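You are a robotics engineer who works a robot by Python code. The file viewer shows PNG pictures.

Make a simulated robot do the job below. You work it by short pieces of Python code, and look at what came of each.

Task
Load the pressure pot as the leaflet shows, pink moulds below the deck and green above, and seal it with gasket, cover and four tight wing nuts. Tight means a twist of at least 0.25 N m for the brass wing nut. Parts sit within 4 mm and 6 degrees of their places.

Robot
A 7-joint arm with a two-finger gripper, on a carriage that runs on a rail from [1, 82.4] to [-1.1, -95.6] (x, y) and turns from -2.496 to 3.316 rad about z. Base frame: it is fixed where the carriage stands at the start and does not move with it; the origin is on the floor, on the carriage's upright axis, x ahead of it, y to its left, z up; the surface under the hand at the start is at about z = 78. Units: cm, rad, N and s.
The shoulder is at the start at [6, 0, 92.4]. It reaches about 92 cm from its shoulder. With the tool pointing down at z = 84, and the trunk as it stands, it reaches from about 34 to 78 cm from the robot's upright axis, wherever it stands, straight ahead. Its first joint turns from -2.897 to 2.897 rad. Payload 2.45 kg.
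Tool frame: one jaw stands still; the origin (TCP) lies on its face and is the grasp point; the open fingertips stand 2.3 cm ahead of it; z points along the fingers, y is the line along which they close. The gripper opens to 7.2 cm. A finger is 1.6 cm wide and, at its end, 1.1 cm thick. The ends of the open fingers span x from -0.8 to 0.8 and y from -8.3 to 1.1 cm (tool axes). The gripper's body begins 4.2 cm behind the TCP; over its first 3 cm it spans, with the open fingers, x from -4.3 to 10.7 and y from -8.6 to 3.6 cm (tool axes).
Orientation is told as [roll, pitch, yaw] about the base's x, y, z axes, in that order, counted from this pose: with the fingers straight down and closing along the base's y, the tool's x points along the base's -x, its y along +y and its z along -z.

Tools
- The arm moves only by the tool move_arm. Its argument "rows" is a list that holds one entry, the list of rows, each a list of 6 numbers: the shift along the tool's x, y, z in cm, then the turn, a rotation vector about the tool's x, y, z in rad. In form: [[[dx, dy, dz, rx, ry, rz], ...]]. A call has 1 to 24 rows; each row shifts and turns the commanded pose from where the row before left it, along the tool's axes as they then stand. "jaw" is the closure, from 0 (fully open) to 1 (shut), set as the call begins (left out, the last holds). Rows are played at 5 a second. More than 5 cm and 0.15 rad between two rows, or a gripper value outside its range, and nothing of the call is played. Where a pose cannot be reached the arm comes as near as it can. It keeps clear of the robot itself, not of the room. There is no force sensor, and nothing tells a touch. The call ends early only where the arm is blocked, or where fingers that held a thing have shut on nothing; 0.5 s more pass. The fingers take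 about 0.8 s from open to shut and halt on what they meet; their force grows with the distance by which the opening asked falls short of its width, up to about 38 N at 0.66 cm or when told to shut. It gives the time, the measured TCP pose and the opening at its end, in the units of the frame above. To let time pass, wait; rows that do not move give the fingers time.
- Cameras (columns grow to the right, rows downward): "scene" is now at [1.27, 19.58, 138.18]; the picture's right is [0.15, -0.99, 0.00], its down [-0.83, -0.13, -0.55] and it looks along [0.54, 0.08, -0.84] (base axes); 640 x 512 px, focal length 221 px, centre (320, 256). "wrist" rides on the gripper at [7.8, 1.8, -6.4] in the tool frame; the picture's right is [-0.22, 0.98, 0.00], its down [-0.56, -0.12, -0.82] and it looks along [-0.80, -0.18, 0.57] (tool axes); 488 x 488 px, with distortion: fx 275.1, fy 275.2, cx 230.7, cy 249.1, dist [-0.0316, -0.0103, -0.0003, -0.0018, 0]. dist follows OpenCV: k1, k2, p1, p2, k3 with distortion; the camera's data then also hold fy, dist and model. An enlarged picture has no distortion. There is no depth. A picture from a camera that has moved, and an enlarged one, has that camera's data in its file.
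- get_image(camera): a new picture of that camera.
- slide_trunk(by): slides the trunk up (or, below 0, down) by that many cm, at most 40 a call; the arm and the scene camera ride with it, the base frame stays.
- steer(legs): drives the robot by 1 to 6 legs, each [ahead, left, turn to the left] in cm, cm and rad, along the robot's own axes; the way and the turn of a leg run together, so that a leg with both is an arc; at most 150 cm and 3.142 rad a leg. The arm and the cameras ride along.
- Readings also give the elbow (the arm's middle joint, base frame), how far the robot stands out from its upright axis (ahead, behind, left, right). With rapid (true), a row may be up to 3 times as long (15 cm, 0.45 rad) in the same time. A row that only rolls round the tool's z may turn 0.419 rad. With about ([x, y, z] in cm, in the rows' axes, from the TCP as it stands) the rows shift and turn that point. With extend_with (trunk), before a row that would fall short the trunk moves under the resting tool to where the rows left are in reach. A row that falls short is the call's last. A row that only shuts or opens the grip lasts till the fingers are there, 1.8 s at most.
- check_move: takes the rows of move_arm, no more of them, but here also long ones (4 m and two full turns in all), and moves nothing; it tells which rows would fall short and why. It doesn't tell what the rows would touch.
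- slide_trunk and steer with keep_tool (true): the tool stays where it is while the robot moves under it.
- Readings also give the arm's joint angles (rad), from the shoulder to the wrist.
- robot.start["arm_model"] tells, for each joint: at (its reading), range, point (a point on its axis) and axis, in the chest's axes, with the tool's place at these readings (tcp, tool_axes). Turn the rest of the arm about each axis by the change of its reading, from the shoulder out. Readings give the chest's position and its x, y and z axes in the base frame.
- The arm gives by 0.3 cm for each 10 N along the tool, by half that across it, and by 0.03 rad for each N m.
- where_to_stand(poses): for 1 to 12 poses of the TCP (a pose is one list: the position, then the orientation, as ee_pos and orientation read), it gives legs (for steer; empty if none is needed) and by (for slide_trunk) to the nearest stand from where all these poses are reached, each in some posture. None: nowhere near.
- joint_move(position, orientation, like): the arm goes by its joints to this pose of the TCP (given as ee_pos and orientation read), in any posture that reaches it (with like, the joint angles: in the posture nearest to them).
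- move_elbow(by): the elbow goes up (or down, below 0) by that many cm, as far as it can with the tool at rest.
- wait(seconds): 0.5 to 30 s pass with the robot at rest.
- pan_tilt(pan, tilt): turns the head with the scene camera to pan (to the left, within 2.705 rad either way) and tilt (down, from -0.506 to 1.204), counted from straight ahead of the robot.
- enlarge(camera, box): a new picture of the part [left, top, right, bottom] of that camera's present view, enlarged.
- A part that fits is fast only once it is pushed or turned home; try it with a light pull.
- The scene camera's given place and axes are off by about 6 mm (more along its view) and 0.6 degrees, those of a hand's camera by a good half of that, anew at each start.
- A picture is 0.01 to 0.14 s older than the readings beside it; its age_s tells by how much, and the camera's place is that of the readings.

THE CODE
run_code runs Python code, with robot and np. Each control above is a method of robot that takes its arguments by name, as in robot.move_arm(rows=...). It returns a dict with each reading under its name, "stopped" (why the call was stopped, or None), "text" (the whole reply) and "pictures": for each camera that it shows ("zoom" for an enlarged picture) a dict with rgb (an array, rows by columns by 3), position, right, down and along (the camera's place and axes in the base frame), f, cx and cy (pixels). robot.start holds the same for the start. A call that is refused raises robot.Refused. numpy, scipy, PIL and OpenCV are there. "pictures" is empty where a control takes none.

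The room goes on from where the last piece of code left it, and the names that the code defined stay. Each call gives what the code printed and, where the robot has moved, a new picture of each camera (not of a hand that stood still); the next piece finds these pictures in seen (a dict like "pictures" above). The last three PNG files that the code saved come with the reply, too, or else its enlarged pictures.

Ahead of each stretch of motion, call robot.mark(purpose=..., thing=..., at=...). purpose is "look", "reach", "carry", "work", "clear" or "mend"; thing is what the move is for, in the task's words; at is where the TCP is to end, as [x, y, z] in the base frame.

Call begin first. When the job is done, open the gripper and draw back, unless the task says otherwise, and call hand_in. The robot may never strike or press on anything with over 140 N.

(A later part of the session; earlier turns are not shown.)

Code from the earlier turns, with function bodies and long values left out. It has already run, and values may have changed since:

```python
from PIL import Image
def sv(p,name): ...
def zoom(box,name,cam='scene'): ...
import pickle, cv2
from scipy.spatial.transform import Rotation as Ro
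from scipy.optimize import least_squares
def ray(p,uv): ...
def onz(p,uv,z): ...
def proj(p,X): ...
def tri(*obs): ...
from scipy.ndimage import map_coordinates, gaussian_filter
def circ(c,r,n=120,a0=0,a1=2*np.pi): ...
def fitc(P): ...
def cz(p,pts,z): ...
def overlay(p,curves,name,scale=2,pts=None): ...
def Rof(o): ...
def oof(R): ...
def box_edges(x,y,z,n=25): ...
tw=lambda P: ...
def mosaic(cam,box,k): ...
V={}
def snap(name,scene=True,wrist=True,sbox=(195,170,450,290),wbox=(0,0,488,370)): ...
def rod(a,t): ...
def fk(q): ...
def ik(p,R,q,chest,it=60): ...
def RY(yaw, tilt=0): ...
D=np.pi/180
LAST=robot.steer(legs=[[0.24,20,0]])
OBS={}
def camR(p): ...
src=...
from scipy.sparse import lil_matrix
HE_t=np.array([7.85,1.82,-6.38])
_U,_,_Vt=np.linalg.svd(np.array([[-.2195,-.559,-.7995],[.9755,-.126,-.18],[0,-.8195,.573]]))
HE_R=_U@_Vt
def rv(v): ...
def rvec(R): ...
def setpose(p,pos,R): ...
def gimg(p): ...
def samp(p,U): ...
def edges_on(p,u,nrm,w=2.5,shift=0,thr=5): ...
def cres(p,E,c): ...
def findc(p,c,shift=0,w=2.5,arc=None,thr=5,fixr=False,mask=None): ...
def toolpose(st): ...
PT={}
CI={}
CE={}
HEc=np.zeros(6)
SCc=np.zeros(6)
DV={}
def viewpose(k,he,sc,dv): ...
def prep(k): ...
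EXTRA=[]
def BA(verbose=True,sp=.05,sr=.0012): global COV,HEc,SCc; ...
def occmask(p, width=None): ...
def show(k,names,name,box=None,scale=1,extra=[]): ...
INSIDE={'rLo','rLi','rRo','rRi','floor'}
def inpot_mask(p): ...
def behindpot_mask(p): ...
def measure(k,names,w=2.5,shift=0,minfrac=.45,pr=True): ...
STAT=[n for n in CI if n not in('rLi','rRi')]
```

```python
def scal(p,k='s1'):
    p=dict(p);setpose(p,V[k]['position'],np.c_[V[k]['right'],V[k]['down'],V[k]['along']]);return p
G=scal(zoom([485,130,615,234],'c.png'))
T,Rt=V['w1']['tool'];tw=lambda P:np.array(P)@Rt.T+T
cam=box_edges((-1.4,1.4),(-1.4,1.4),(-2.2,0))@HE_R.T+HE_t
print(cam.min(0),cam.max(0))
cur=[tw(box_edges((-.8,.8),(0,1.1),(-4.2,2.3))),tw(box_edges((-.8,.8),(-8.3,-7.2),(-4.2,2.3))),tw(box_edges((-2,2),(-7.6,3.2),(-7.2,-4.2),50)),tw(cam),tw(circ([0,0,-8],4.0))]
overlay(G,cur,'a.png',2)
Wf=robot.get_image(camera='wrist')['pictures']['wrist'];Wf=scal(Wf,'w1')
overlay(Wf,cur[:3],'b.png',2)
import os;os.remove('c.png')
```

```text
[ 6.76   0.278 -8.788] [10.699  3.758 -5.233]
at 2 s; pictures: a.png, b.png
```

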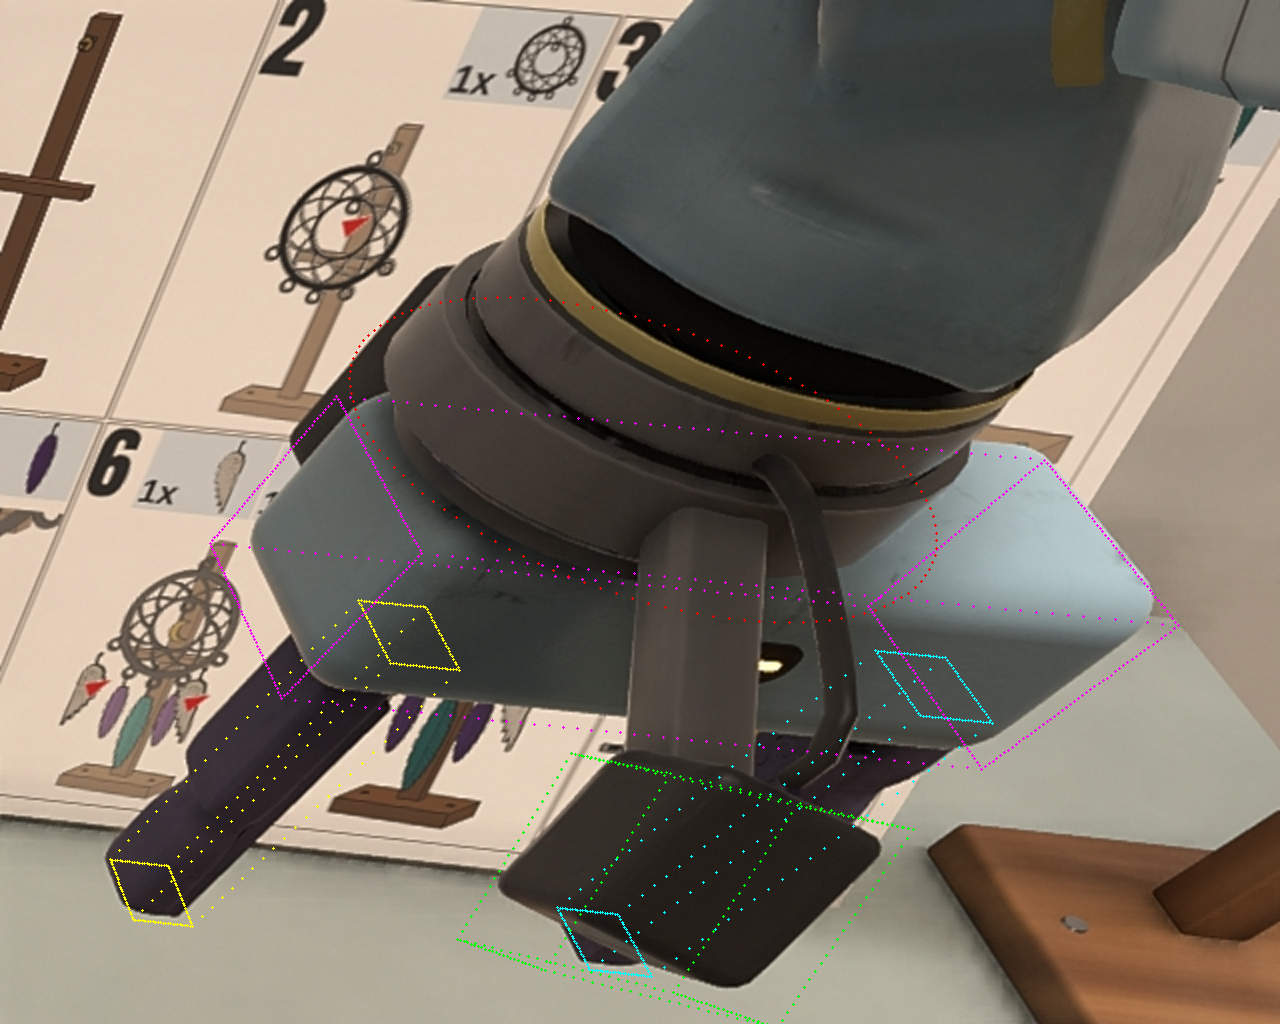

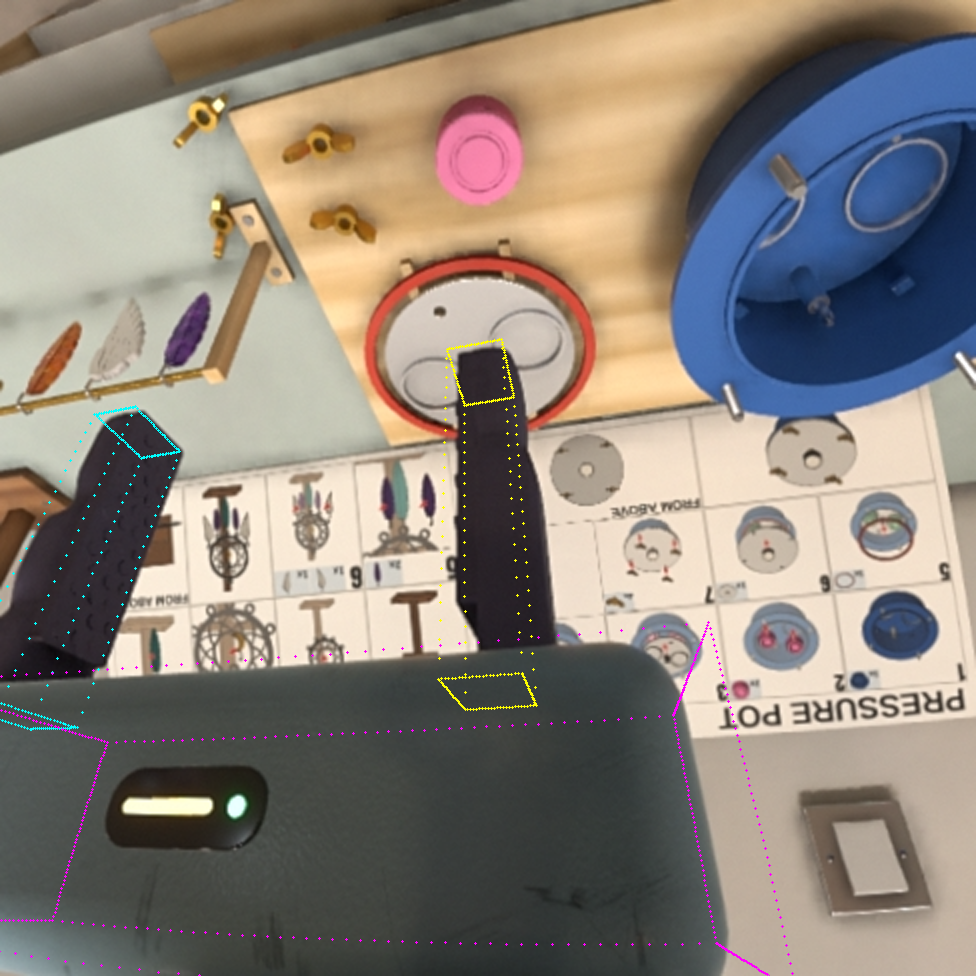

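```python
def boxsurf(x,y,z,h=.25):
    gx,gy,gz=[np.linspace(a,b,max(2,int((b-a)/h)+1)) for a,b in(x,y,z)]
    P=np.stack(np.meshgrid(gx,gy,gz,indexing='ij'),-1);m=np.ones(P.shape[:3],bool);m[1:-1,1:-1,1:-1]=False;return P[m]
def gparts(w):
    return dict(fing=np.vstack([boxsurf((-.8,.8),(0,1.15),(0,2.3)),boxsurf((-.95,.95),(0,1.45),(-4.2,0)),boxsurf((-.8,.8),(-w-1.15,-w),(0,2.3)),boxsurf((-.95,.95),(-w-1.45,-w),(-4.2,0))]),
     body=boxsurf((-2,2),(-7.7,3.2),(-7.2,-4.2)),cam=boxsurf((-1.4,1.4),(-1.4,1.4),(-2.2,0))@HE_R.T+HE_t,conn=boxsurf((-4.3,-2),(-2.5,2.5),(-9,-4.6)),
     wrist=np.vstack([circ([0,0,z],4.3 if z>-11 else 5,80) for z in np.arange(-18,-6.9,.5)]))
PC=CI['flange'][:2].copy()
def potclear(P):
    r=np.hypot(P[:,0]-PC[0],P[:,1]-PC[1]);z=P[:,2]
    def rect(r,r0,r1,z1):
        dr=np.maximum(r0-r,r-r1);dz=z-z1;return np.where((dr<0)&(dz<0),np.maximum(dr,dz),np.hypot(np.maximum(dr,0),np.maximum(dz,0)))
    d=np.minimum(rect(r,7.98,8.3,88.55),rect(r,8.3,11.3,88.25))
    for n in('sFL','sFR','sNL','sNR'):d=np.minimum(d,rect(np.hypot(*(P[:,:2]-PT[n][:2]).T),-1,.4,91))
    for s in(-1,1):
        rr=np.hypot(P[:,0]-PC[0]-5.8*s,P[:,1]-PC[1]);d=np.minimum(d,np.minimum(rect(rr,-1,.4,85.2),rect(rr,-1,.7,83.2)))
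        for t in(-1,1):d=np.minimum(d,rect(np.hypot(P[:,0]-PC[0]-5.3*s,P[:,1]-PC[1]-5.3*t),-1,.8,83.2))
    return d
def mould_pose(c_top,yaw,tilt,depth=1.5):
    # fingertip centre 'depth' below the top; pad point 1.5 ahead of TCP on the mould axis
    R=RY(yaw,tilt);g=np.array(c_top,float)+[0,0,-depth+.8*np.cos(tilt)]
    return g-R@np.array([0,-2.5,1.5]),R
for depth in(1.2,1.5):
  for t in(0,15,20,25,30):
    T,R=mould_pose([48.95,24.61,82.2],90*D,t*D,depth)
    print(depth,t,T,{k:round(float(min(potclear(P@R.T+T+[0,0,h]).min() for h in(0,.5,1,2,3,5))),2) for k,P in gparts(5.8).items()})
```

```text
1.2 0 [46.45 24.61 83.3 ] {'fing': 0.1, 'body': -0.23, 'cam': 2.06, 'conn': 2.43, 'wrist': 0.81}
1.2 15 [46.45  24.998 83.222] {'fing': 0.1, 'body': 0.52, 'cam': 2.21, 'conn': 1.67, 'wrist': 1.63}
1.2 20 [46.45  25.123 83.161] {'fing': 0.1, 'body': 0.84, 'cam': 1.91, 'conn': 1.38, 'wrist': 1.49}
1.2 25 [46.45  25.244 83.085] {'fing': 0.1, 'body': 0.85, 'cam': 1.67, 'conn': 1.12, 'wrist': 1.33}
1.2 30 [46.45  25.36  82.992] {'fing': 0.1, 'body': 0.43, 'cam': 1.47, 'conn': 0.9, 'wrist': 1.18}
1.5 0 [46.45 24.61 83.  ] {'fing': -0.2, 'body': -0.23, 'cam': 1.89, 'conn': 2.43, 'wrist': 0.81}
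1.5 15 [46.45  24.998 82.922] {'fing': -0.03, 'body': 0.52, 'cam': 2.02, 'conn': 1.4, 'wrist': 1.39}
1.5 20 [46.45  25.123 82.861] {'fing': 0.06, 'body': 0.84, 'cam': 1.76, 'conn': 1.11, 'wrist': 1.31}
1.5 25 [46.45  25.244 82.785] {'fing': 0.1, 'body': 0.55, 'cam': 1.51, 'conn': 0.87, 'wrist': 1.21}
1.5 30 [46.45  25.36  82.692] {'fing': 0.1, 'body': 0.13, 'cam': 1.31, 'conn': 0.69, 'wrist': 1.14}
at 2 s; pictures: none, as the robot has not moved
```

```python
print('ledges',tri((V['s1'],(650,251)),(V['s0'],(637,240)),(V['w1'],(1385,418))),tri((V['s1'],(840,274)),(V['s0'],(821,262)),(V['w1'],(1120,463))))
print('shoulder',tri((V['s1'],(744,257)),(V['s0'],(730,245)),(V['w1'],(1242,451))))
CMD=[V['w1']['tool'][0].copy(),V['w1']['tool'][1].copy()]
LOG=[]
def jaw_for(w): return float(np.clip(1-w/7.2,0,1))
def plan(wps,v=4.5,w=.135,blend=1.0,about=(0,0,0),ease=True,start=None):
    # wps: (T,R[,v]) ; the point 'about' (tool frame) runs on the blended polyline
    ab=np.array(about,float);st=start or CMD
    Ps=[st[0]+st[1]@ab];Rs=[st[1]];ts=[0.]
    for wp in wps:
        T,R=np.array(wp[0],float),wp[1];vv=wp[2] if len(wp)>2 else v;P=T+R@ab;a=np.linalg.norm(rvec(Rs[-1].T@R))
        ts.append(ts[-1]+max((np.linalg.norm(P-Ps[-1])+a*np.linalg.norm(ab)*(vv>3))/vv,a/w,1e-3));Ps.append(P);Rs.append(R)
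    ts=np.array(ts);Ps=np.array(Ps)
    from scipy.spatial.transform import Slerp
    sl=Slerp(ts,Ro.from_matrix(np.array(Rs)));b=blend if ease else 0
    n=max(1,int(np.ceil(ts[-1]+b-1e-6)));out=[]
    for t in np.linspace(-b/2,ts[-1]+b/2,n+1)[1:]:
        u=np.clip(t+np.linspace(-b/2,b/2,21),0,ts[-1]);P=np.array([np.interp(u,ts,Ps[:,i]).mean() for i in range(3)]);R=sl(u).mean().as_matrix()
        out.append((P-R@ab,R))
    return out
def rows_of(poses,start=None):
    T,R=start or CMD;rows=[]
    for T2,R2 in poses: rows.append([float(x) for x in np.r_[R.T@(T2-T),rvec(R.T@R2)]]);T,R=T2,R2
    return rows
def check(poses): return robot.check_move(rows=[rows_of(poses)])['text']
def play(poses,jaw=None,pr=True):
    global LAST
    for i in range(0,len(poses),24):
        ps=poses[i:i+24];kw={} if jaw is None or i else dict(jaw=jaw)
        LAST=robot.move_arm(rows=[rows_of(ps)],**kw);CMD[:]=[ps[-1][0].copy(),ps[-1][1].copy()]
        T,R=toolpose(LAST);x,Rf,_,_=fk(LAST['joint angles'])
        LOG.append(dict(cmd=(CMD[0].copy(),CMD[1].copy()),T=T,R=R,q=np.array(LAST['joint angles']),chest=np.array(LAST['chest position']),w=LAST['width'],cam={k:np.array(v) for k,v in LAST['pictures'].get('wrist',{}).items() if k in('position','right','down','along')}))
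        if pr or LAST['stopped']:print('t',LAST['clock'],'T',T,'err',T-CMD[0],'rot',rvec(R@CMD[1].T)*1e3,'w',LAST['width'],'q',LAST['joint angles'],'chest',LAST['chest position'],'cmd-fk',CMD[0]-rv(np.array([0,0,-.0034]))@x,'stop',LAST['stopped'])
        if LAST['stopped']:print(LAST['text']);raise RuntimeError('stopped')
    return LAST
def go(wps,jaw=None,**kw): return play(plan(wps,**kw),jaw)
def grip(jaw): return play([tuple(CMD)],jaw)
up=lambda h:np.array([0,0,float(h)])
Tg,Rg=mould_pose(CI['p1t'][:3],90*D,20*D)
ps=plan([(Tg+Rg[:,1]*.8+up(6),Rg)]);print(len(ps),check(ps))
play(ps)
snap('2',sbox=(250,175,530,305));prep('w2');occmask(V['w2']);V['s2']['free']=True;V['s2']=scal(V['s2'])
show('w2',STAT,'a.png')
```

```text
ledges (array([54.145, 34.085, 83.396]), [0.014, 0.052, 0.043]) (array([54.021, 23.553, 83.407]), [0.045, 0.098, 0.068])
shoulder (array([54.746, 28.816, 83.177]), [0.03, 0.023, 0.049])
13 every row is in reach
t 4.8 T [38.33  8.75 88.22] err [-0.098  0.257  0.08 ] rot [-0.933  2.819 -1.824] w 7.21 q [0.14, 0.222, -0.009, 2.382, -0.829, 0.679, -1.337] chest [0.27, 19.85, 92.38] cmd-fk [ 0.265 19.629 92.335] stop None
at 5 s; pictures: scene, wrist, a.png
```

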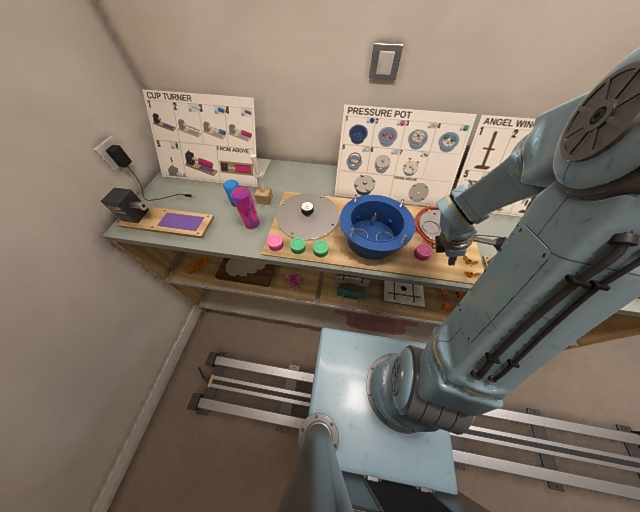

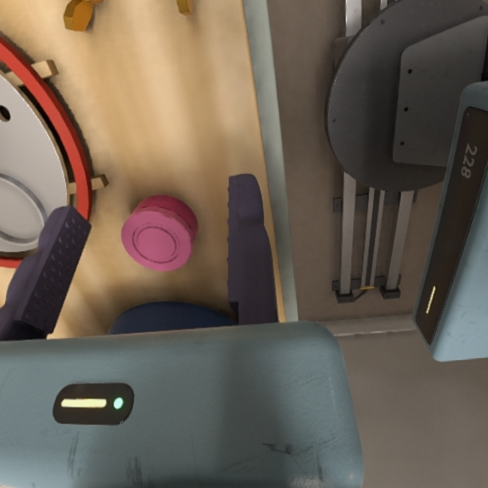

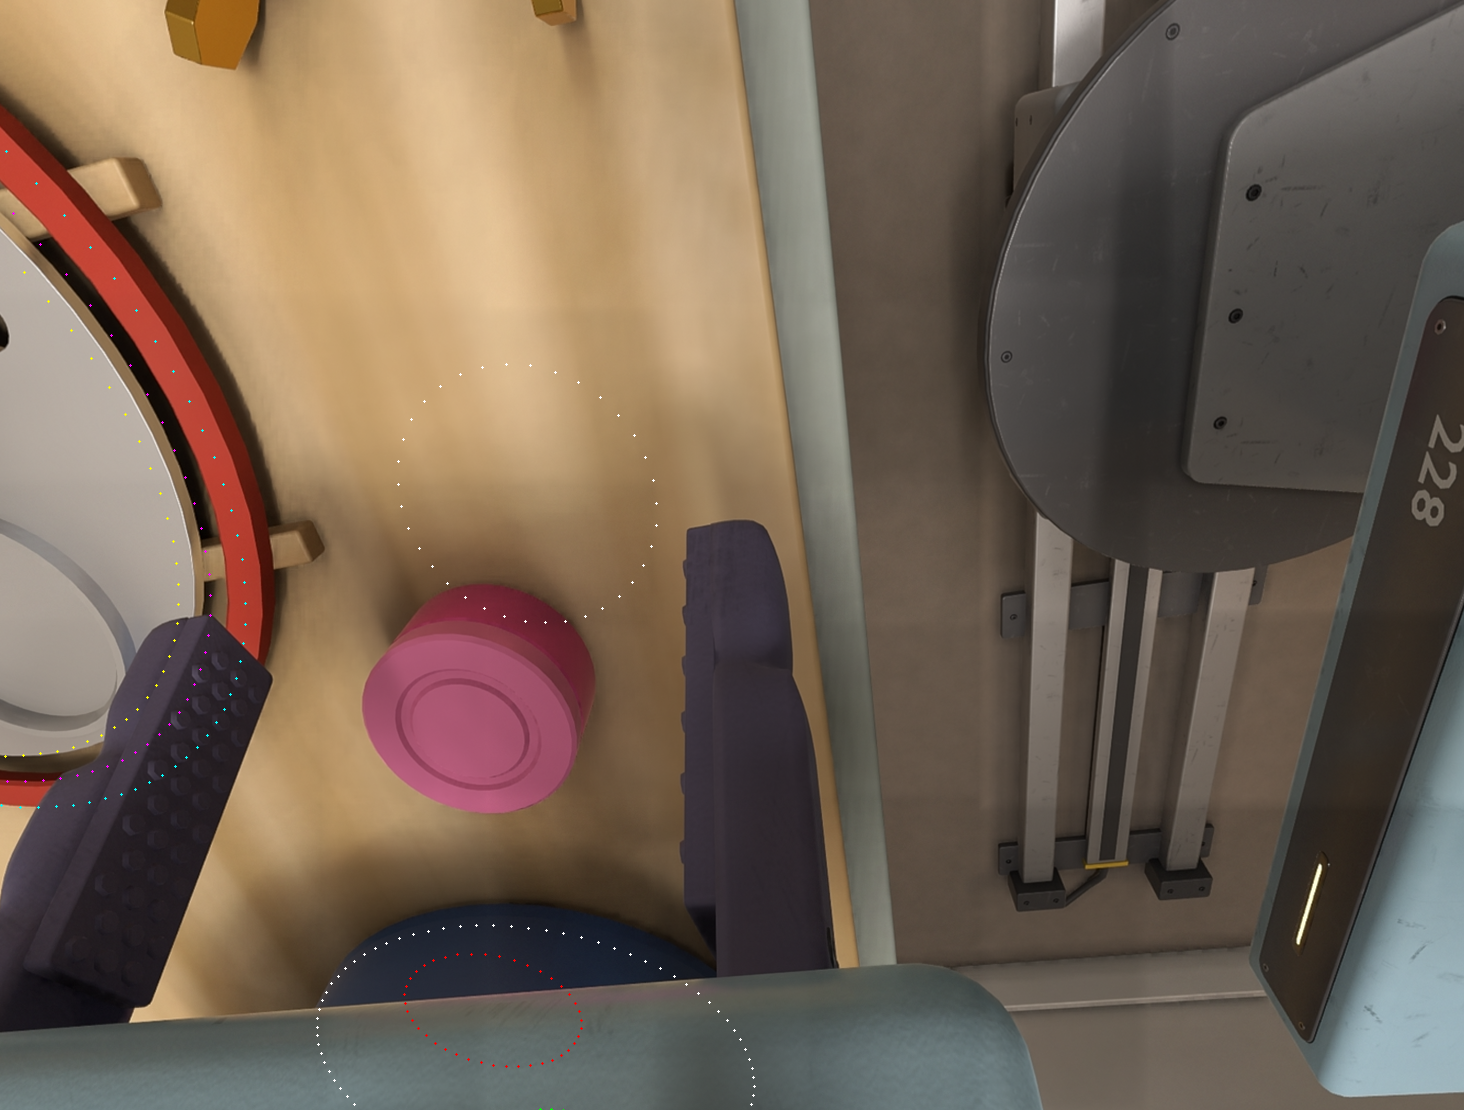

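```python
show('s2',STAT,'a.png')
d=np.abs(V['s2']['rgb'].astype(int)-V['s1']['rgb']).max(2);Image.fromarray(np.clip(d*3,0,255).astype(np.uint8)).save('b.png')
print(onz(V['w2'],(469,729),81.48))
```

```text
[44.769 12.74  81.48 ]
at 5 s; pictures: a.png, b.png
```

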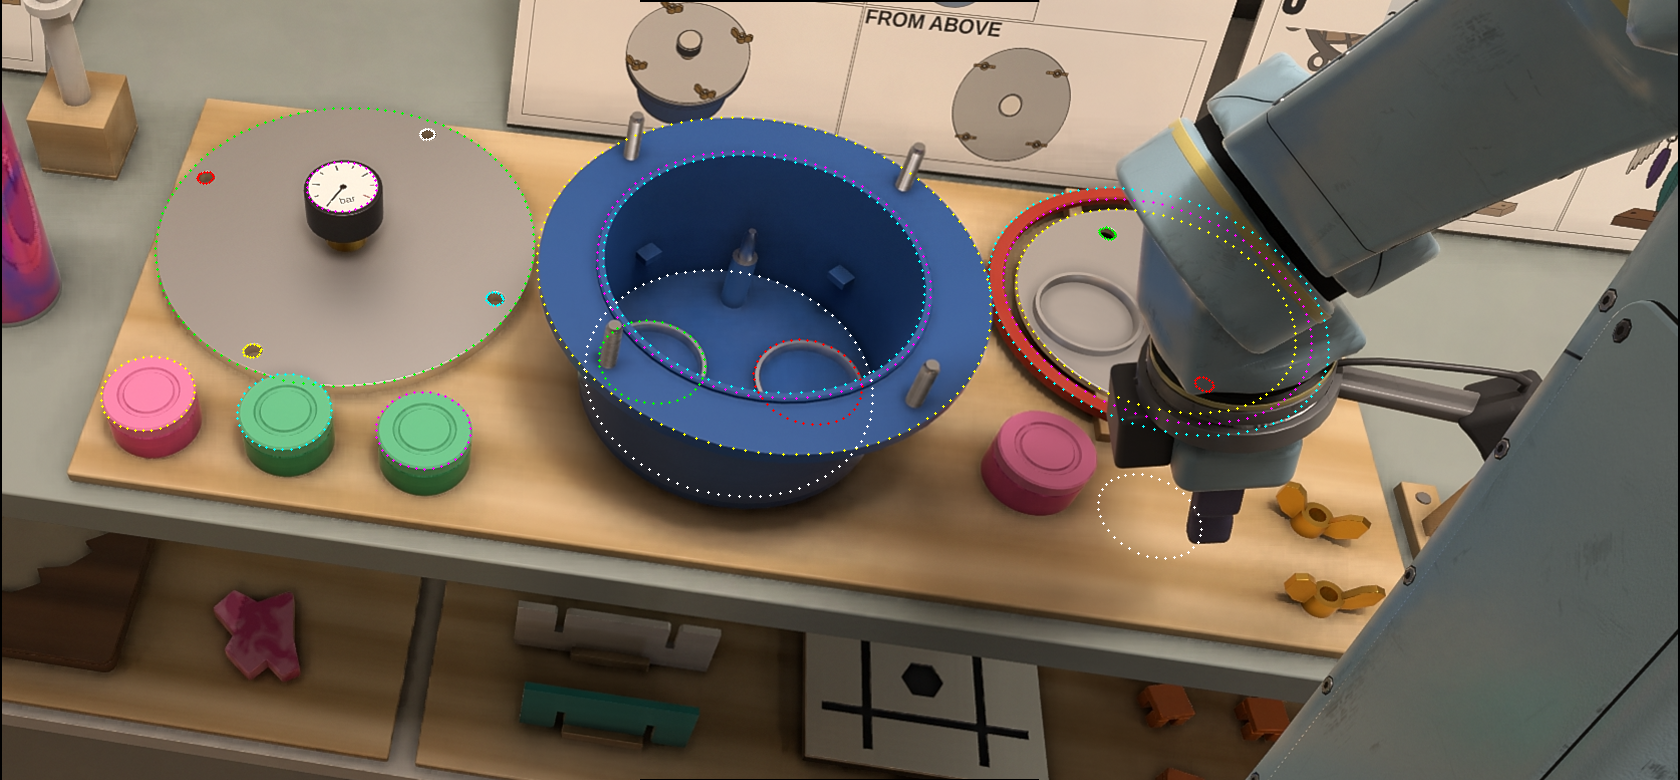

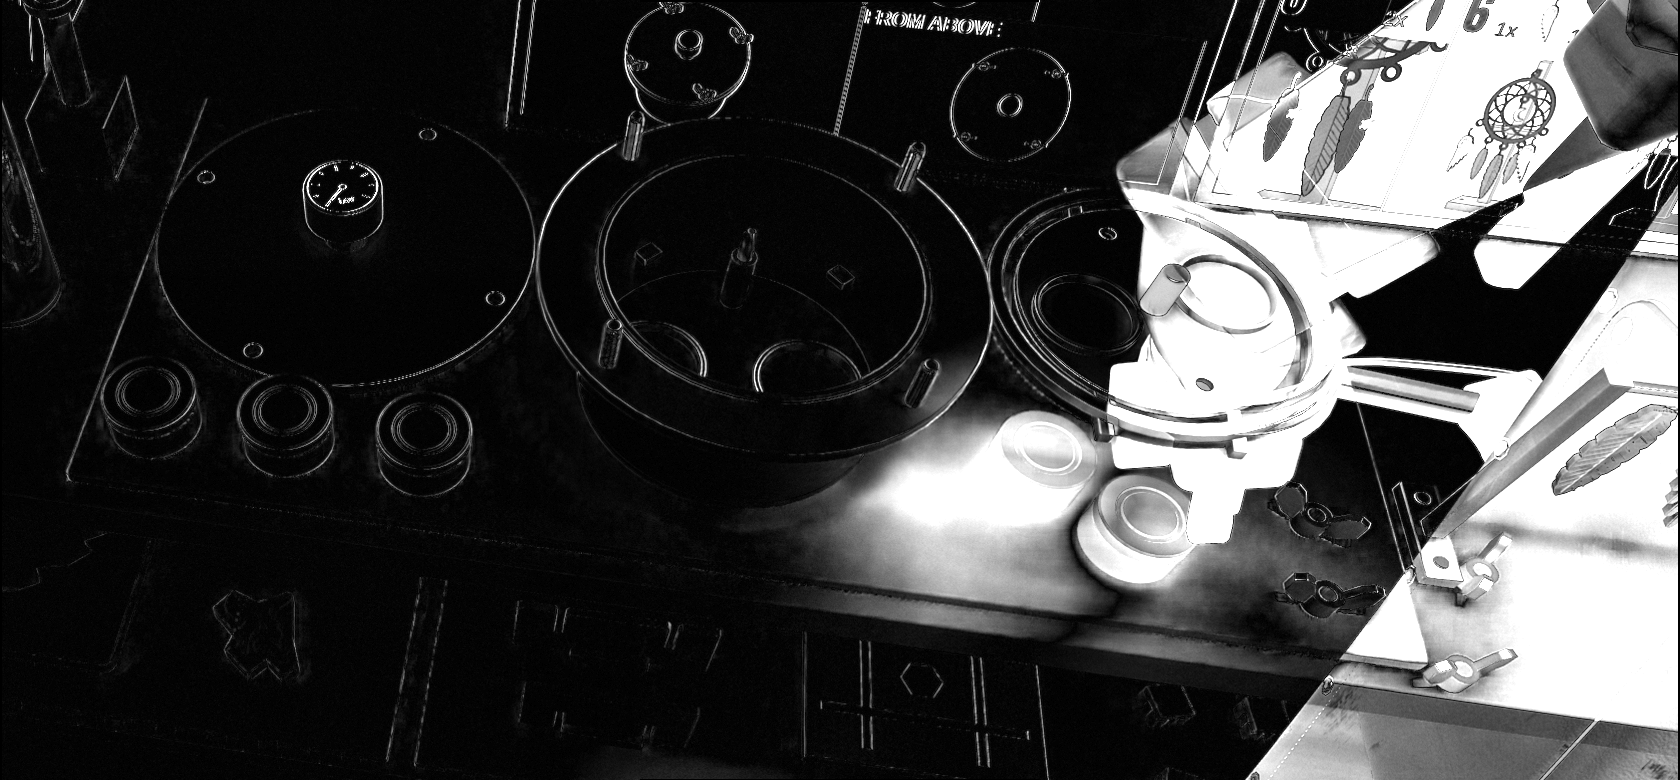

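```python
V['s2'].pop('free');V['s2']['pos0']=V['s1']['pos0'].copy();V['s2']['R0']=V['s1']['R0'].copy();prep('s2')
CI['p1b']=np.r_[onz(V['s2'],(1047,446),81.48),2.495];print(CI['p1b']);EXTRA.append(('p1t','p1b',[2,3],.005))
OBS['s2']=dict(p1b=(1047,446),stk=(1102,436));OBS['w2']=dict(p1b=(469,729))
def align(k,names,rng=.6,step=.05):
    # coarse search of the camera's horizontal shift that lays the circles on edges
    p=V[k];X=np.vstack([circ(CI[n],CI[n][3],int(20+CI[n][3]*15)) for n in names]);X2=np.vstack([circ(CI[n],CI[n][3],int(20+CI[n][3]*15),.01,2*np.pi+.01) for n in names])
    m=(X-p['position'])@p['along']>3;X,X2=X[m],X2[m]
    u=proj(p,X);H,W=p['rgb'].shape[:2];m=(u[:,0]>20)&(u[:,1]>20)&(u[:,0]<W-20)&(u[:,1]<H-20)
    if 'occ' in p:m[m]=~p['occ'][u[m,1].astype(int),u[m,0].astype(int)]
    X,X2=X[m],X2[m];tg=proj(p,X2)-u[m];tg/=np.linalg.norm(tg,axis=1,keepdims=True);nr=np.c_[tg[:,1],-tg[:,0]]
    def sc(d,h):v=proj(p,X-d);return np.sqrt(np.linalg.norm(samp(p,v+h*nr)-samp(p,v-h*nr),axis=-1)).mean()
    g=np.arange(-rng,rng+.01,.08);gz=np.arange(-.32,.33,.08)
    b=np.array(max(((dx,dy,dz) for dx in g for dy in g for dz in gz),key=lambda d:sc(np.array(d),2.5)))
    g=np.arange(-.1,.11,.02);b=b+np.array(max(((dx,dy,dz) for dx in g for dy in g for dz in g),key=lambda d:sc(b+d,1.)))
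    p['position']=p['position']+b;print(k,'align',b,round(sc(np.zeros(3),1),2));return b
measure('s2',[n for n in STAT if n not in('p1t','dhN')]+['p1b'])
align('w2',['deck','gasko','gaski','p1b'])
for it in range(2):
    measure('w2',['deck','gasko','gaski','p1b'],w=3);BA(it)
PC=CI['flange'][:2].copy()
for y in range(-120,200,15):
    T,R=mould_pose(CI['p1b'][:3],y*D,20*D)
    print(y,{k:round(float(min(potclear(P@R.T+T+[0,0,h]).min() for h in(0,1,2,3,5))),2) for k,P in gparts(6.6).items()})
```

```text
[45.323 12.62  81.48   2.495]
s2 flange:0.91 lipin:1.00 lipout:0.52 rLo:1.00 rRo:1.00 floor:0.93 dhF:1.00 p2t:0.86 g2t:0.97 g1t:0.98 cover:0.82 ch1:1.00 ch2:0.95 ch3:1.00 ch4:1.00 dial:1.00 p1b:0.74
w2 align [ 0.42 -0.12 -0.08] 6.05
w2 deck:1.00 gasko:1.00 gaski:1.00
HE [ 0.133 -0.014  0.048] [1.265 1.193 1.43 ] sd [0.06  0.066 0.195] [1.024 1.06  2.102]
SC [-0.592 -0.426  0.099] [0.172 2.264 1.319]
bad [(('s2', 'lipout'), 8.5)]
w2 deck:1.00 gasko:1.00 gaski:0.95 p1b:0.93
HE [ 0.132 -0.031  0.042] [1.124 0.698 1.494] sd [0.06  0.061 0.195] [0.981 0.995 2.092]
SC [-0.613 -0.454  0.109] [0.185 2.115 1.723]
bad [(('s2', 'lipout'), 8.7)]
s0 [-0.003 -0.001 -0.025] [-0.276 -0.28  -0.166]
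w0 [ 0.004 -0.003 -0.035] [-0.631  0.285  0.01 ]
s1 [-0.014 -0.019 -0.006] [ 0.025 -0.12  -0.014]
w1 [-0.005  0.007  0.019] [0.126 0.363 0.728]
s2 [0.013 0.017 0.037] [0.255 0.486 0.232]
w2 [ 0.005 -0.     0.01 ] [ 0.669  0.063 -1.172]
ch1 [59.725 61.498 79.501  0.489] [0.15  0.152 0.21  0.007] 3
ch2 [65.678 48.363 79.501  0.483] [0.14  0.132 0.21  0.007] 3
ch3 [46.595 55.546 79.502  0.498] [0.127 0.13  0.21  0.006] 3
ch4 [52.551 42.416 79.501  0.497] [0.114 0.109 0.21  0.008] 2
cover [56.131 51.949 79.501 11.4  ] [0.131 0.129 0.21  0.028] 3
deck [57.407  4.704 79.928  7.7  ] [0.087 0.075 0.206 0.018] 5
dhF [62.88   6.633 79.927  0.468] [0.097 0.082 0.206 0.006] 4
dhN [51.922  2.78  79.935  0.474] [0.077 0.069 0.206 0.005] 4
dial [56.131 51.95  83.572  2.018] [0.131 0.129 0.207 0.008] 3
flange [48.773 28.816 88.239 11.288] [0.085 0.084 0.201 0.025] 4
floor [48.774 28.816 79.548  7.983] [0.085 0.084 0.206 0.019] 4
g1t [41.23  44.901 81.462  2.495] [0.102 0.106 0.204 0.007] 3
g2t [41.307 52.405 81.462  2.493] [0.114 0.119 0.204 0.007] 3
gaski [57.404  4.705 80.039  8.49 ] [0.086 0.075 0.206 0.019] 5
gasko [57.405  4.705 80.135  9.343] [0.086 0.075 0.206 0.021] 5
lipin [48.778 28.815 88.536  7.983] [0.085 0.084 0.2   0.018] 4
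lipout [48.767 28.82  88.531  8.297] [0.085 0.084 0.2   0.019] 4
p1b [44.924 12.609 81.462  2.495] [0.067 0.066 0.204 0.007] 2
p1t [41.517  7.881 81.462  2.494] [0.062 0.061 0.204 0.006] 4
p2t [41.39  59.908 81.462  2.492] [0.127 0.134 0.204 0.007] 3
rLo [48.826 33.123 80.027  2.96 ] [0.091 0.091 0.205 0.009] 4
rRo [48.735 24.514 80.027  2.96 ] [0.082 0.079 0.205 0.01 ] 4
-120 {'fing': 3.64, 'body': 4.73, 'cam': 2.28, 'conn': 9.19, 'wrist': 5.17}
-105 {'fing': 4.61, 'body': 5.42, 'cam': 1.81, 'conn': 9.32, 'wrist': 4.83}
-90 {'fing': 3.88, 'body': 4.98, 'cam': 1.64, 'conn': 8.87, 'wrist': 4.27}
-75 {'fing': 2.98, 'body': 3.59, 'cam': 1.64, 'conn': 7.55, 'wrist': 3.53}
-60 {'fing': 2.25, 'body': 2.16, 'cam': 1.38, 'conn': 6.02, 'wrist': 2.65}
-45 {'fing': 1.75, 'body': 0.93, 'cam': 1.47, 'conn': 4.37, 'wrist': 1.68}
-30 {'fing': 1.49, 'body': 0.04, 'cam': 0.69, 'conn': 2.72, 'wrist': 0.73}
-15 {'fing': 1.4, 'body': -0.34, 'cam': 1.48, 'conn': 1.17, 'wrist': -0.0}
0 {'fing': 1.0, 'body': -0.79, 'cam': 3.11, 'conn': -0.09, 'wrist': -0.5}
15 {'fing': 0.55, 'body': -1.5, 'cam': 4.4, 'conn': -1.5, 'wrist': -0.86}
30 {'fing': 0.55, 'body': -1.5, 'cam': 5.81, 'conn': -1.49, 'wrist': -1.0}
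45 {'fing': 1.01, 'body': -1.08, 'cam': 7.22, 'conn': -1.49, 'wrist': -1.02}
60 {'fing': 1.84, 'body': -0.11, 'cam': 8.58, 'conn': -1.5, 'wrist': -1.02}
75 {'fing': 2.66, 'body': 0.5, 'cam': 9.8, 'conn': -1.4, 'wrist': -1.02}
90 {'fing': 2.07, 'body': 0.05, 'cam': 10.41, 'conn': -1.17, 'wrist': -0.65}
105 {'fing': 0.75, 'body': -0.8, 'cam': 10.65, 'conn': -0.36, 'wrist': 0.12}
120 {'fing': -0.32, 'body': -1.34, 'cam': 10.65, 'conn': 1.09, 'wrist': 1.1}
135 {'fing': -0.85, 'body': -1.3, 'cam': 10.41, 'conn': 2.95, 'wrist': 2.09}
150 {'fing': -0.71, 'body': -0.54, 'cam': 9.95, 'conn': 4.66, 'wrist': 2.97}
165 {'fing': -0.2, 'body': 0.15, 'cam': 9.28, 'conn': 5.71, 'wrist': 3.76}
180 {'fing': -0.09, 'body': 0.38, 'cam': 8.33, 'conn': 6.69, 'wrist': 4.41}
195 {'fing': 0.36, 'body': 1.08, 'cam': 6.84, 'conn': 7.57, 'wrist': 4.9}
at 5 s; pictures: none, as the robot has not moved
```

```python
print(V['w2']['tool'][0]-CMD[0],rvec(V['w2']['tool'][1]@CMD[1].T)*1e3)
CMD[0]=CMD[0]+.6*(V['w2']['tool'][0]-CMD[0]);CMD[1]=rv(.5*rvec(V['w2']['tool'][1]@CMD[1].T))@CMD[1]
def pathclear(ps,w=7.2,held=None,fn=None):
    fn=fn or potclear;G=gparts(w)
    if held is not None:G['held']=held
    seq=[tuple(CMD)]+list(ps);dense=[]
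    for (T1,R1),(T2,R2) in zip(seq,seq[1:]):
        for u in(.33,.67,1):dense.append((T1+(T2-T1)*u,R1@rv(u*rvec(R1.T@R2))))
    return {k:round(float(min(fn(P@R.T+T).min() for T,R in dense)),2) for k,P in G.items()}
Tg,Rg=mould_pose(CI['p1b'][:3],-65*D,20*D)
ps=plan([(Tg+Rg[:,1]*.8+up(4.5),Rg)],w=.145);print(len(ps),check(ps),pathclear(ps))
```

```text
[-0.156  0.256  0.008] [-1.497  2.937 -1.752]
20 every row is in reach {'fing': 2.1, 'body': 3.68, 'cam': 4.75, 'conn': 3.17, 'wrist': 5.19}
at 5 s; pictures: scene, wrist
```

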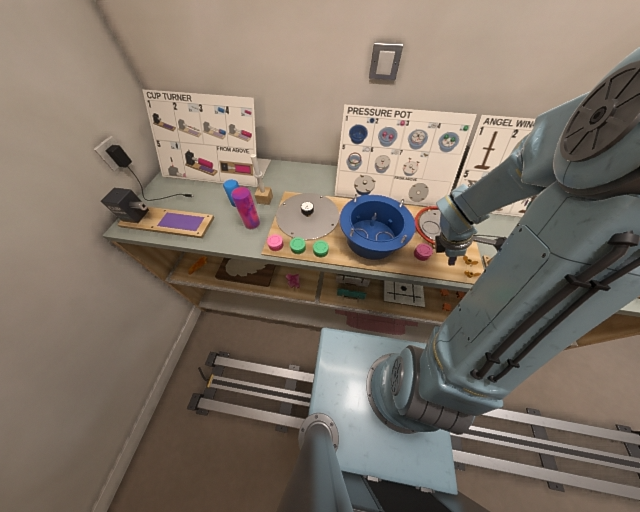

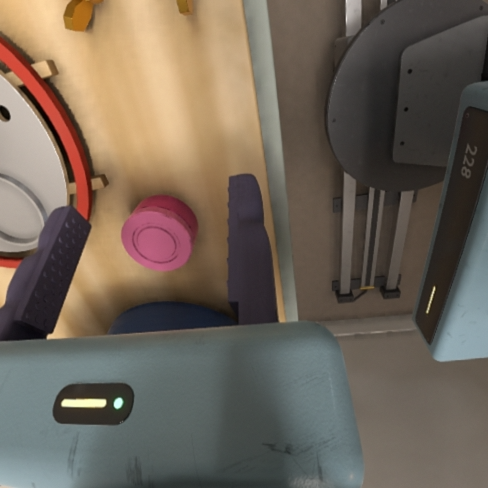

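```python
robot.mark(purpose='reach',thing='pink mould',at=Tg.round(1).tolist())
play(ps)
def look(n,scene=True,sbox=(250,175,530,305)):
    n=str(n);snap(n,scene=scene,sbox=sbox);V['w'+n]['cmd']=(CMD[0].copy(),CMD[1].copy());prep('w'+n);occmask(V['w'+n])
    if scene:
        p=V['s'+n];print('scene given',p['position']);p['pos0']=V['s1']['pos0'].copy();p['R0']=V['s1']['R0'].copy();DV['s'+n]=DV['s2'].copy();prep('s'+n)
    print('fused-cmd',V['w'+n]['tool'][0]-CMD[0],rvec(V['w'+n]['tool'][1]@CMD[1].T)*1e3)
look(3)
STAT=[n for n in STAT if n not in('p1t','lipout')]+['p1b']
for kk in [kk for kk in CE if kk[1]=='lipout']:CE.pop(kk)
show('w3',STAT,'a.png');show('s3',STAT,'b.png')
```

```text
t 9.5 T [48.28 13.46 86.64] err [ 0.149 -0.079  0.017] rot [3.166 2.518 2.808] w 7.21 q [0.049, 0.51, -0.278, 1.953, 0.147, 1.173, 0.185] chest [0.28, 19.85, 92.38] cmd-fk [ 0.052 19.951 92.282] stop None
scene given [  1.53  39.41 138.18]
fused-cmd [ 0.052 -0.045 -0.035] [2.552 1.061 3.674]
at 9 s; pictures: scene, wrist, a.png, b.png
```

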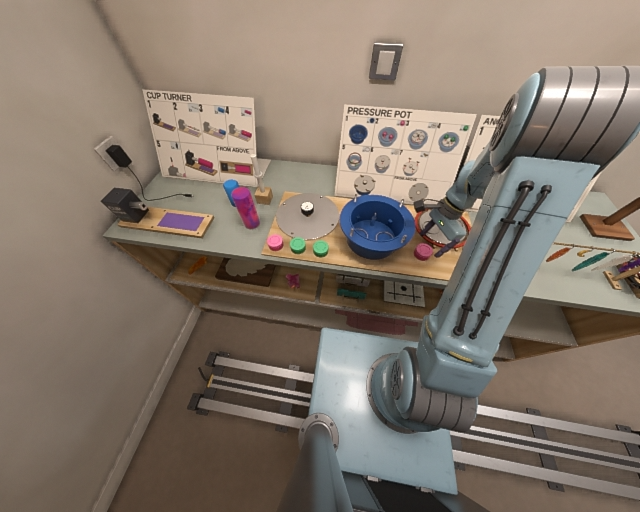

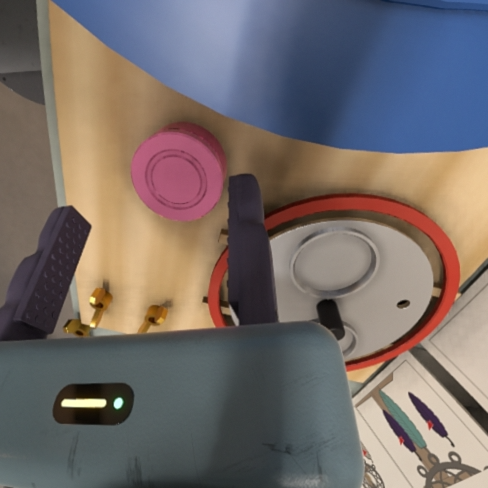

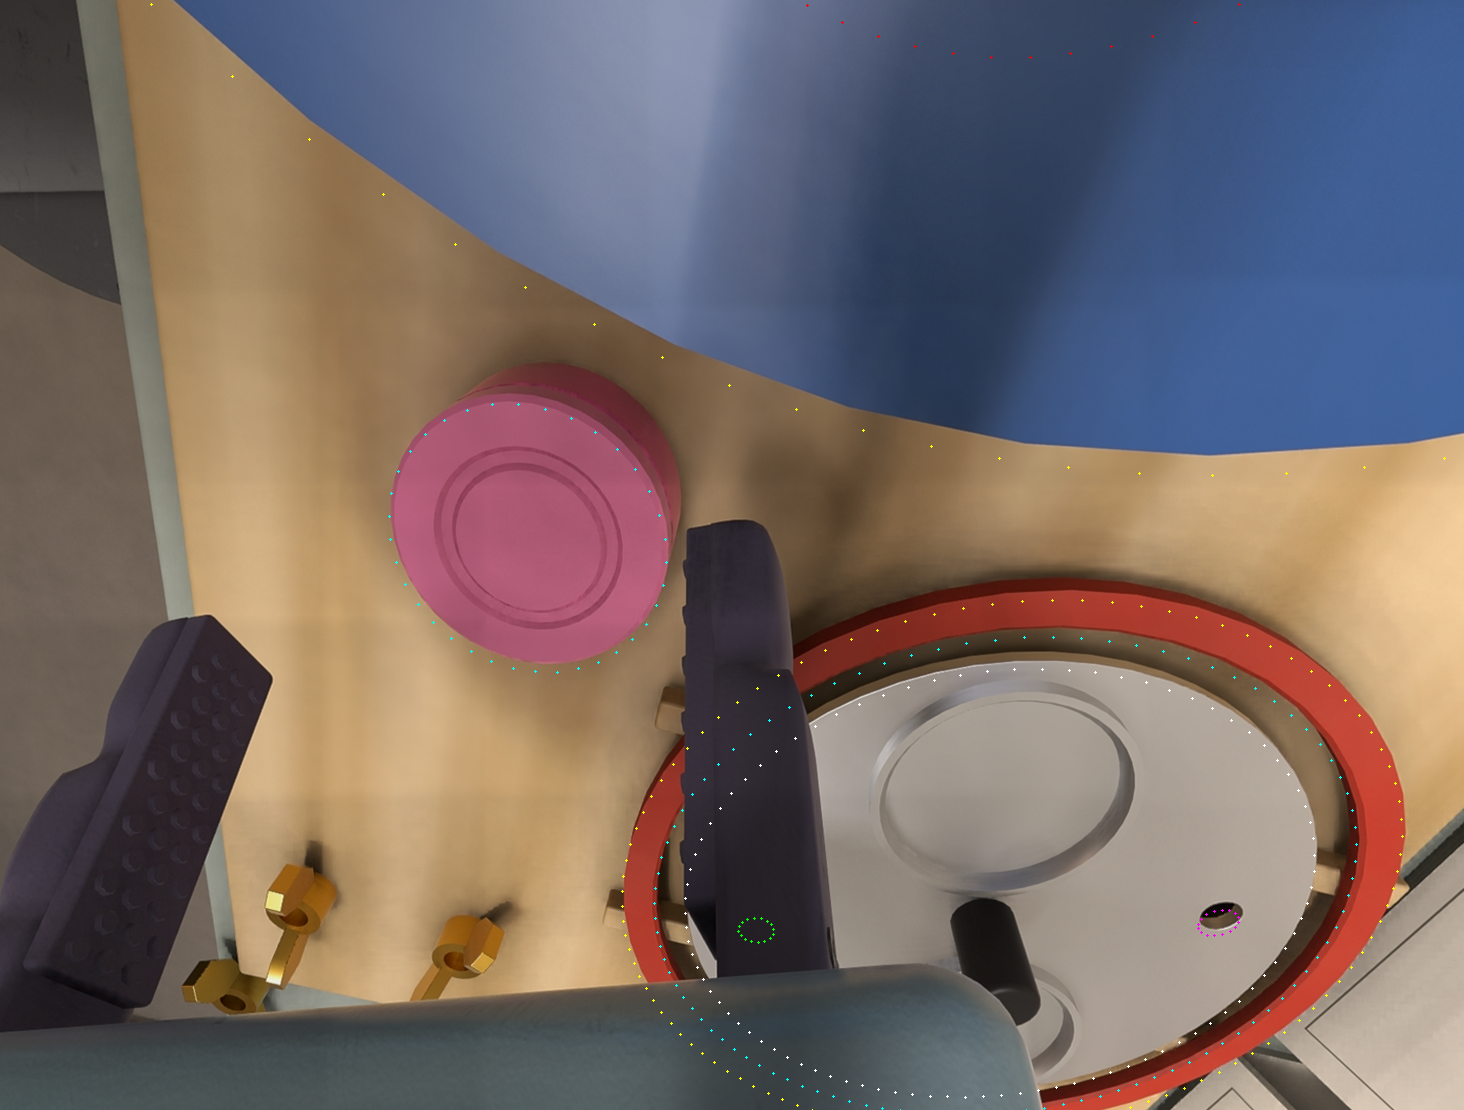

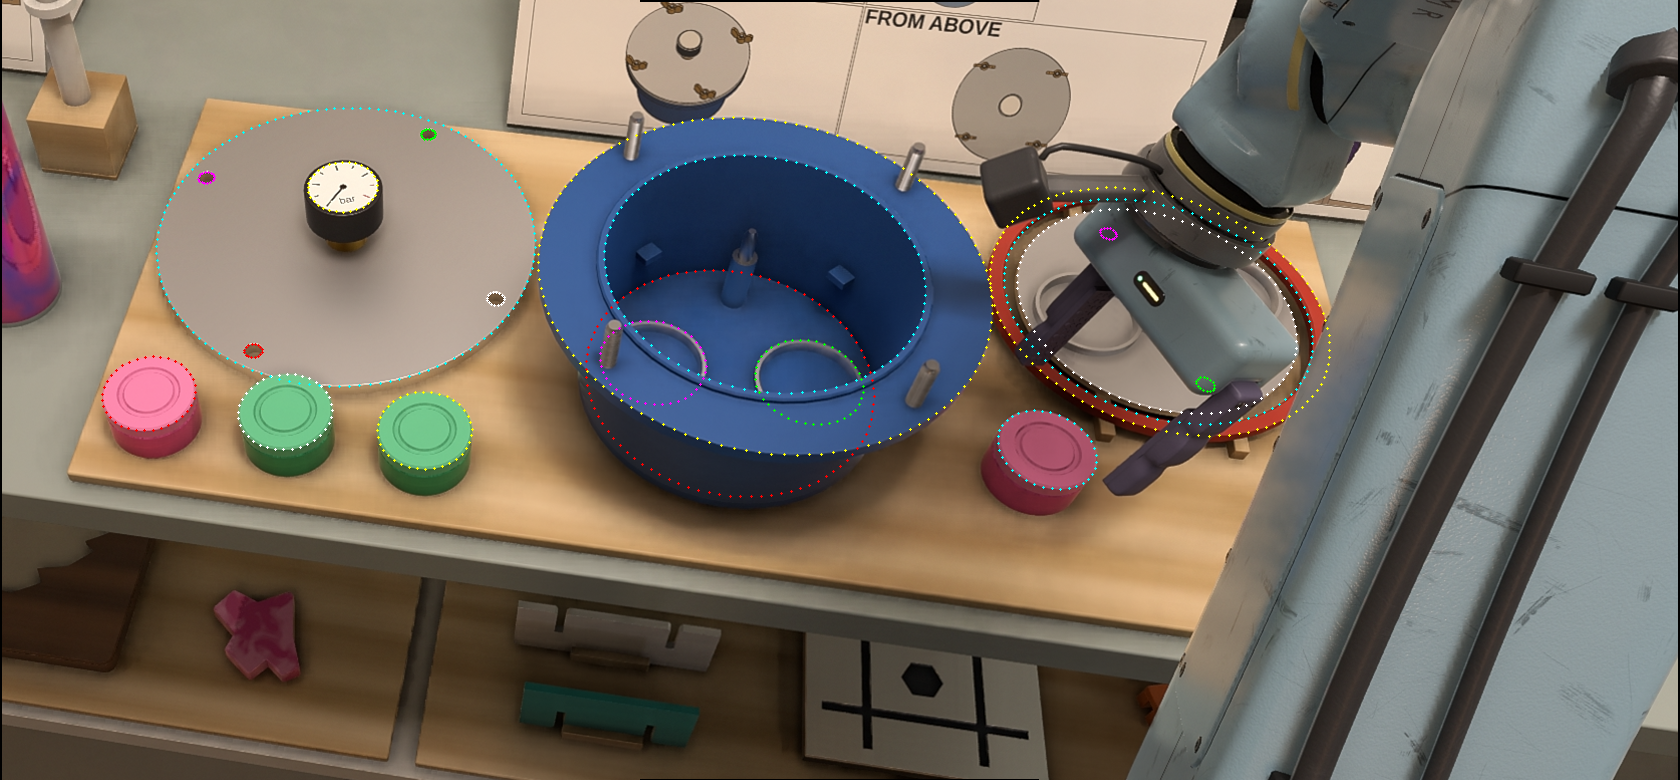

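```python
N=['deck','gasko','gaski','p1b','flange','dhF']
align('w3',N,.4)
EXTRA[:]=[e for e in EXTRA if e[:2]!=('gasko','gaski')]+[('gasko','gaski',[0,1],.005)]
for it in range(2):
    measure('w3',N,w=3);BA(0,sp=.06,sr=.0015)
for k in DV:print(k,DV[k][:3],DV[k][3:]*1e3)
print({n:CI[n] for n in('p1b','flange','rLo','floor')})
def truepose(k):
    T,R=V[k]['tool'];return T+DV[k][:3],rv(DV[k][3:])@R
print('true-cmd',truepose('w3')[0]-CMD[0],rvec(truepose('w3')[1]@CMD[1].T)*1e3)
```

```text
w3 align [ 0.   -0.16  0.08] 7.39
w3 deck:0.96 gasko:0.94 gaski:0.92 p1b:0.97 dhF:1.00
HE [ 0.117 -0.017 -0.055] [1.127 0.818 1.278] sd [0.058 0.046 0.15 ] [1.004 0.975 2.056]
SC [-0.698 -0.38   0.193] [0.084 1.656 2.262]
bad []
w3 deck:0.94 gasko:0.94 gaski:0.93 p1b:0.97 dhF:1.00
HE [ 0.12  -0.015 -0.06 ] [1.156 0.784 1.305] sd [0.058 0.046 0.15 ] [1.005 0.977 2.057]
SC [-0.701 -0.377  0.201] [0.083 1.666 2.252]
bad []
s0 [ 0.016 -0.018 -0.011] [-0.322 -0.061 -0.152]
w0 [-0.003 -0.001 -0.05 ] [-0.67   0.22   0.512]
s1 [-0.006 -0.019  0.003] [0.103 0.082 0.102]
w1 [-0.016  0.046  0.015] [0.064 0.761 1.167]
w2 [ 0.027 -0.004 -0.021] [ 0.697  0.202 -0.808]
s2 [-0.015  0.036  0.01 ] [0.219 0.054 0.149]
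w3 [-0.    -0.031  0.059] [-0.307  0.262 -1.122]
s3 [0.013 0.017 0.037] [0.255 0.486 0.232]
{'p1b': array([44.944, 12.675, 81.485,  2.5  ]), 'flange': array([48.787, 28.907, 88.277, 11.305]), 'rLo': array([48.833, 33.222, 80.058,  2.964]), 'floor': array([48.787, 28.908, 79.575,  7.995])}
true-cmd [ 0.052 -0.076  0.023] [2.246 1.321 2.551]
at 9 s; pictures: none, as the robot has not moved
```

```python
Tg,Rg=mould_pose(CI['p1b'][:3],-65*D,20*D);Tg=Tg-np.array([.05,-.06,0])
ps=plan([(Tg+Rg[:,1]*.5+up(1.2),Rg,2.5),(Tg+Rg[:,1]*.05,Rg,1.2)]);print(pathclear(ps))
play(ps,jaw=jaw_for(6.5))
grip(jaw_for(4.3))
look(4)
show('w4',STAT,'a.png')
```

```text
{'fing': 2.1, 'body': 2.36, 'cam': 1.4, 'conn': 6.29, 'wrist': 2.85}
t 10.6 T [47.53 13.39 82.3 ] err [0.108 0.042 0.153] rot [3.166 2.518 2.808] w 6.48 q [0.068, 0.578, -0.257, 2.009, 0.241, 1.04, 0.154] chest [0.27, 19.85, 92.38] cmd-fk [ 0.063 19.719 92.204] stop None
t 11.7 T [47.51 13.39 82.29] err [0.088 0.042 0.143] rot [2.37  4.219 3.496] w 4.85 q [0.068, 0.578, -0.258, 2.009, 0.239, 1.04, 0.154] chest [0.28, 19.85, 92.38] cmd-fk [ 0.087 19.78  92.206] stop None
scene given [  1.52  39.41 138.18]
fused-cmd [-0.003  0.116  0.126] [2.54  3.094 3.602]
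at 12 s; pictures: scene, wrist, a.png
```

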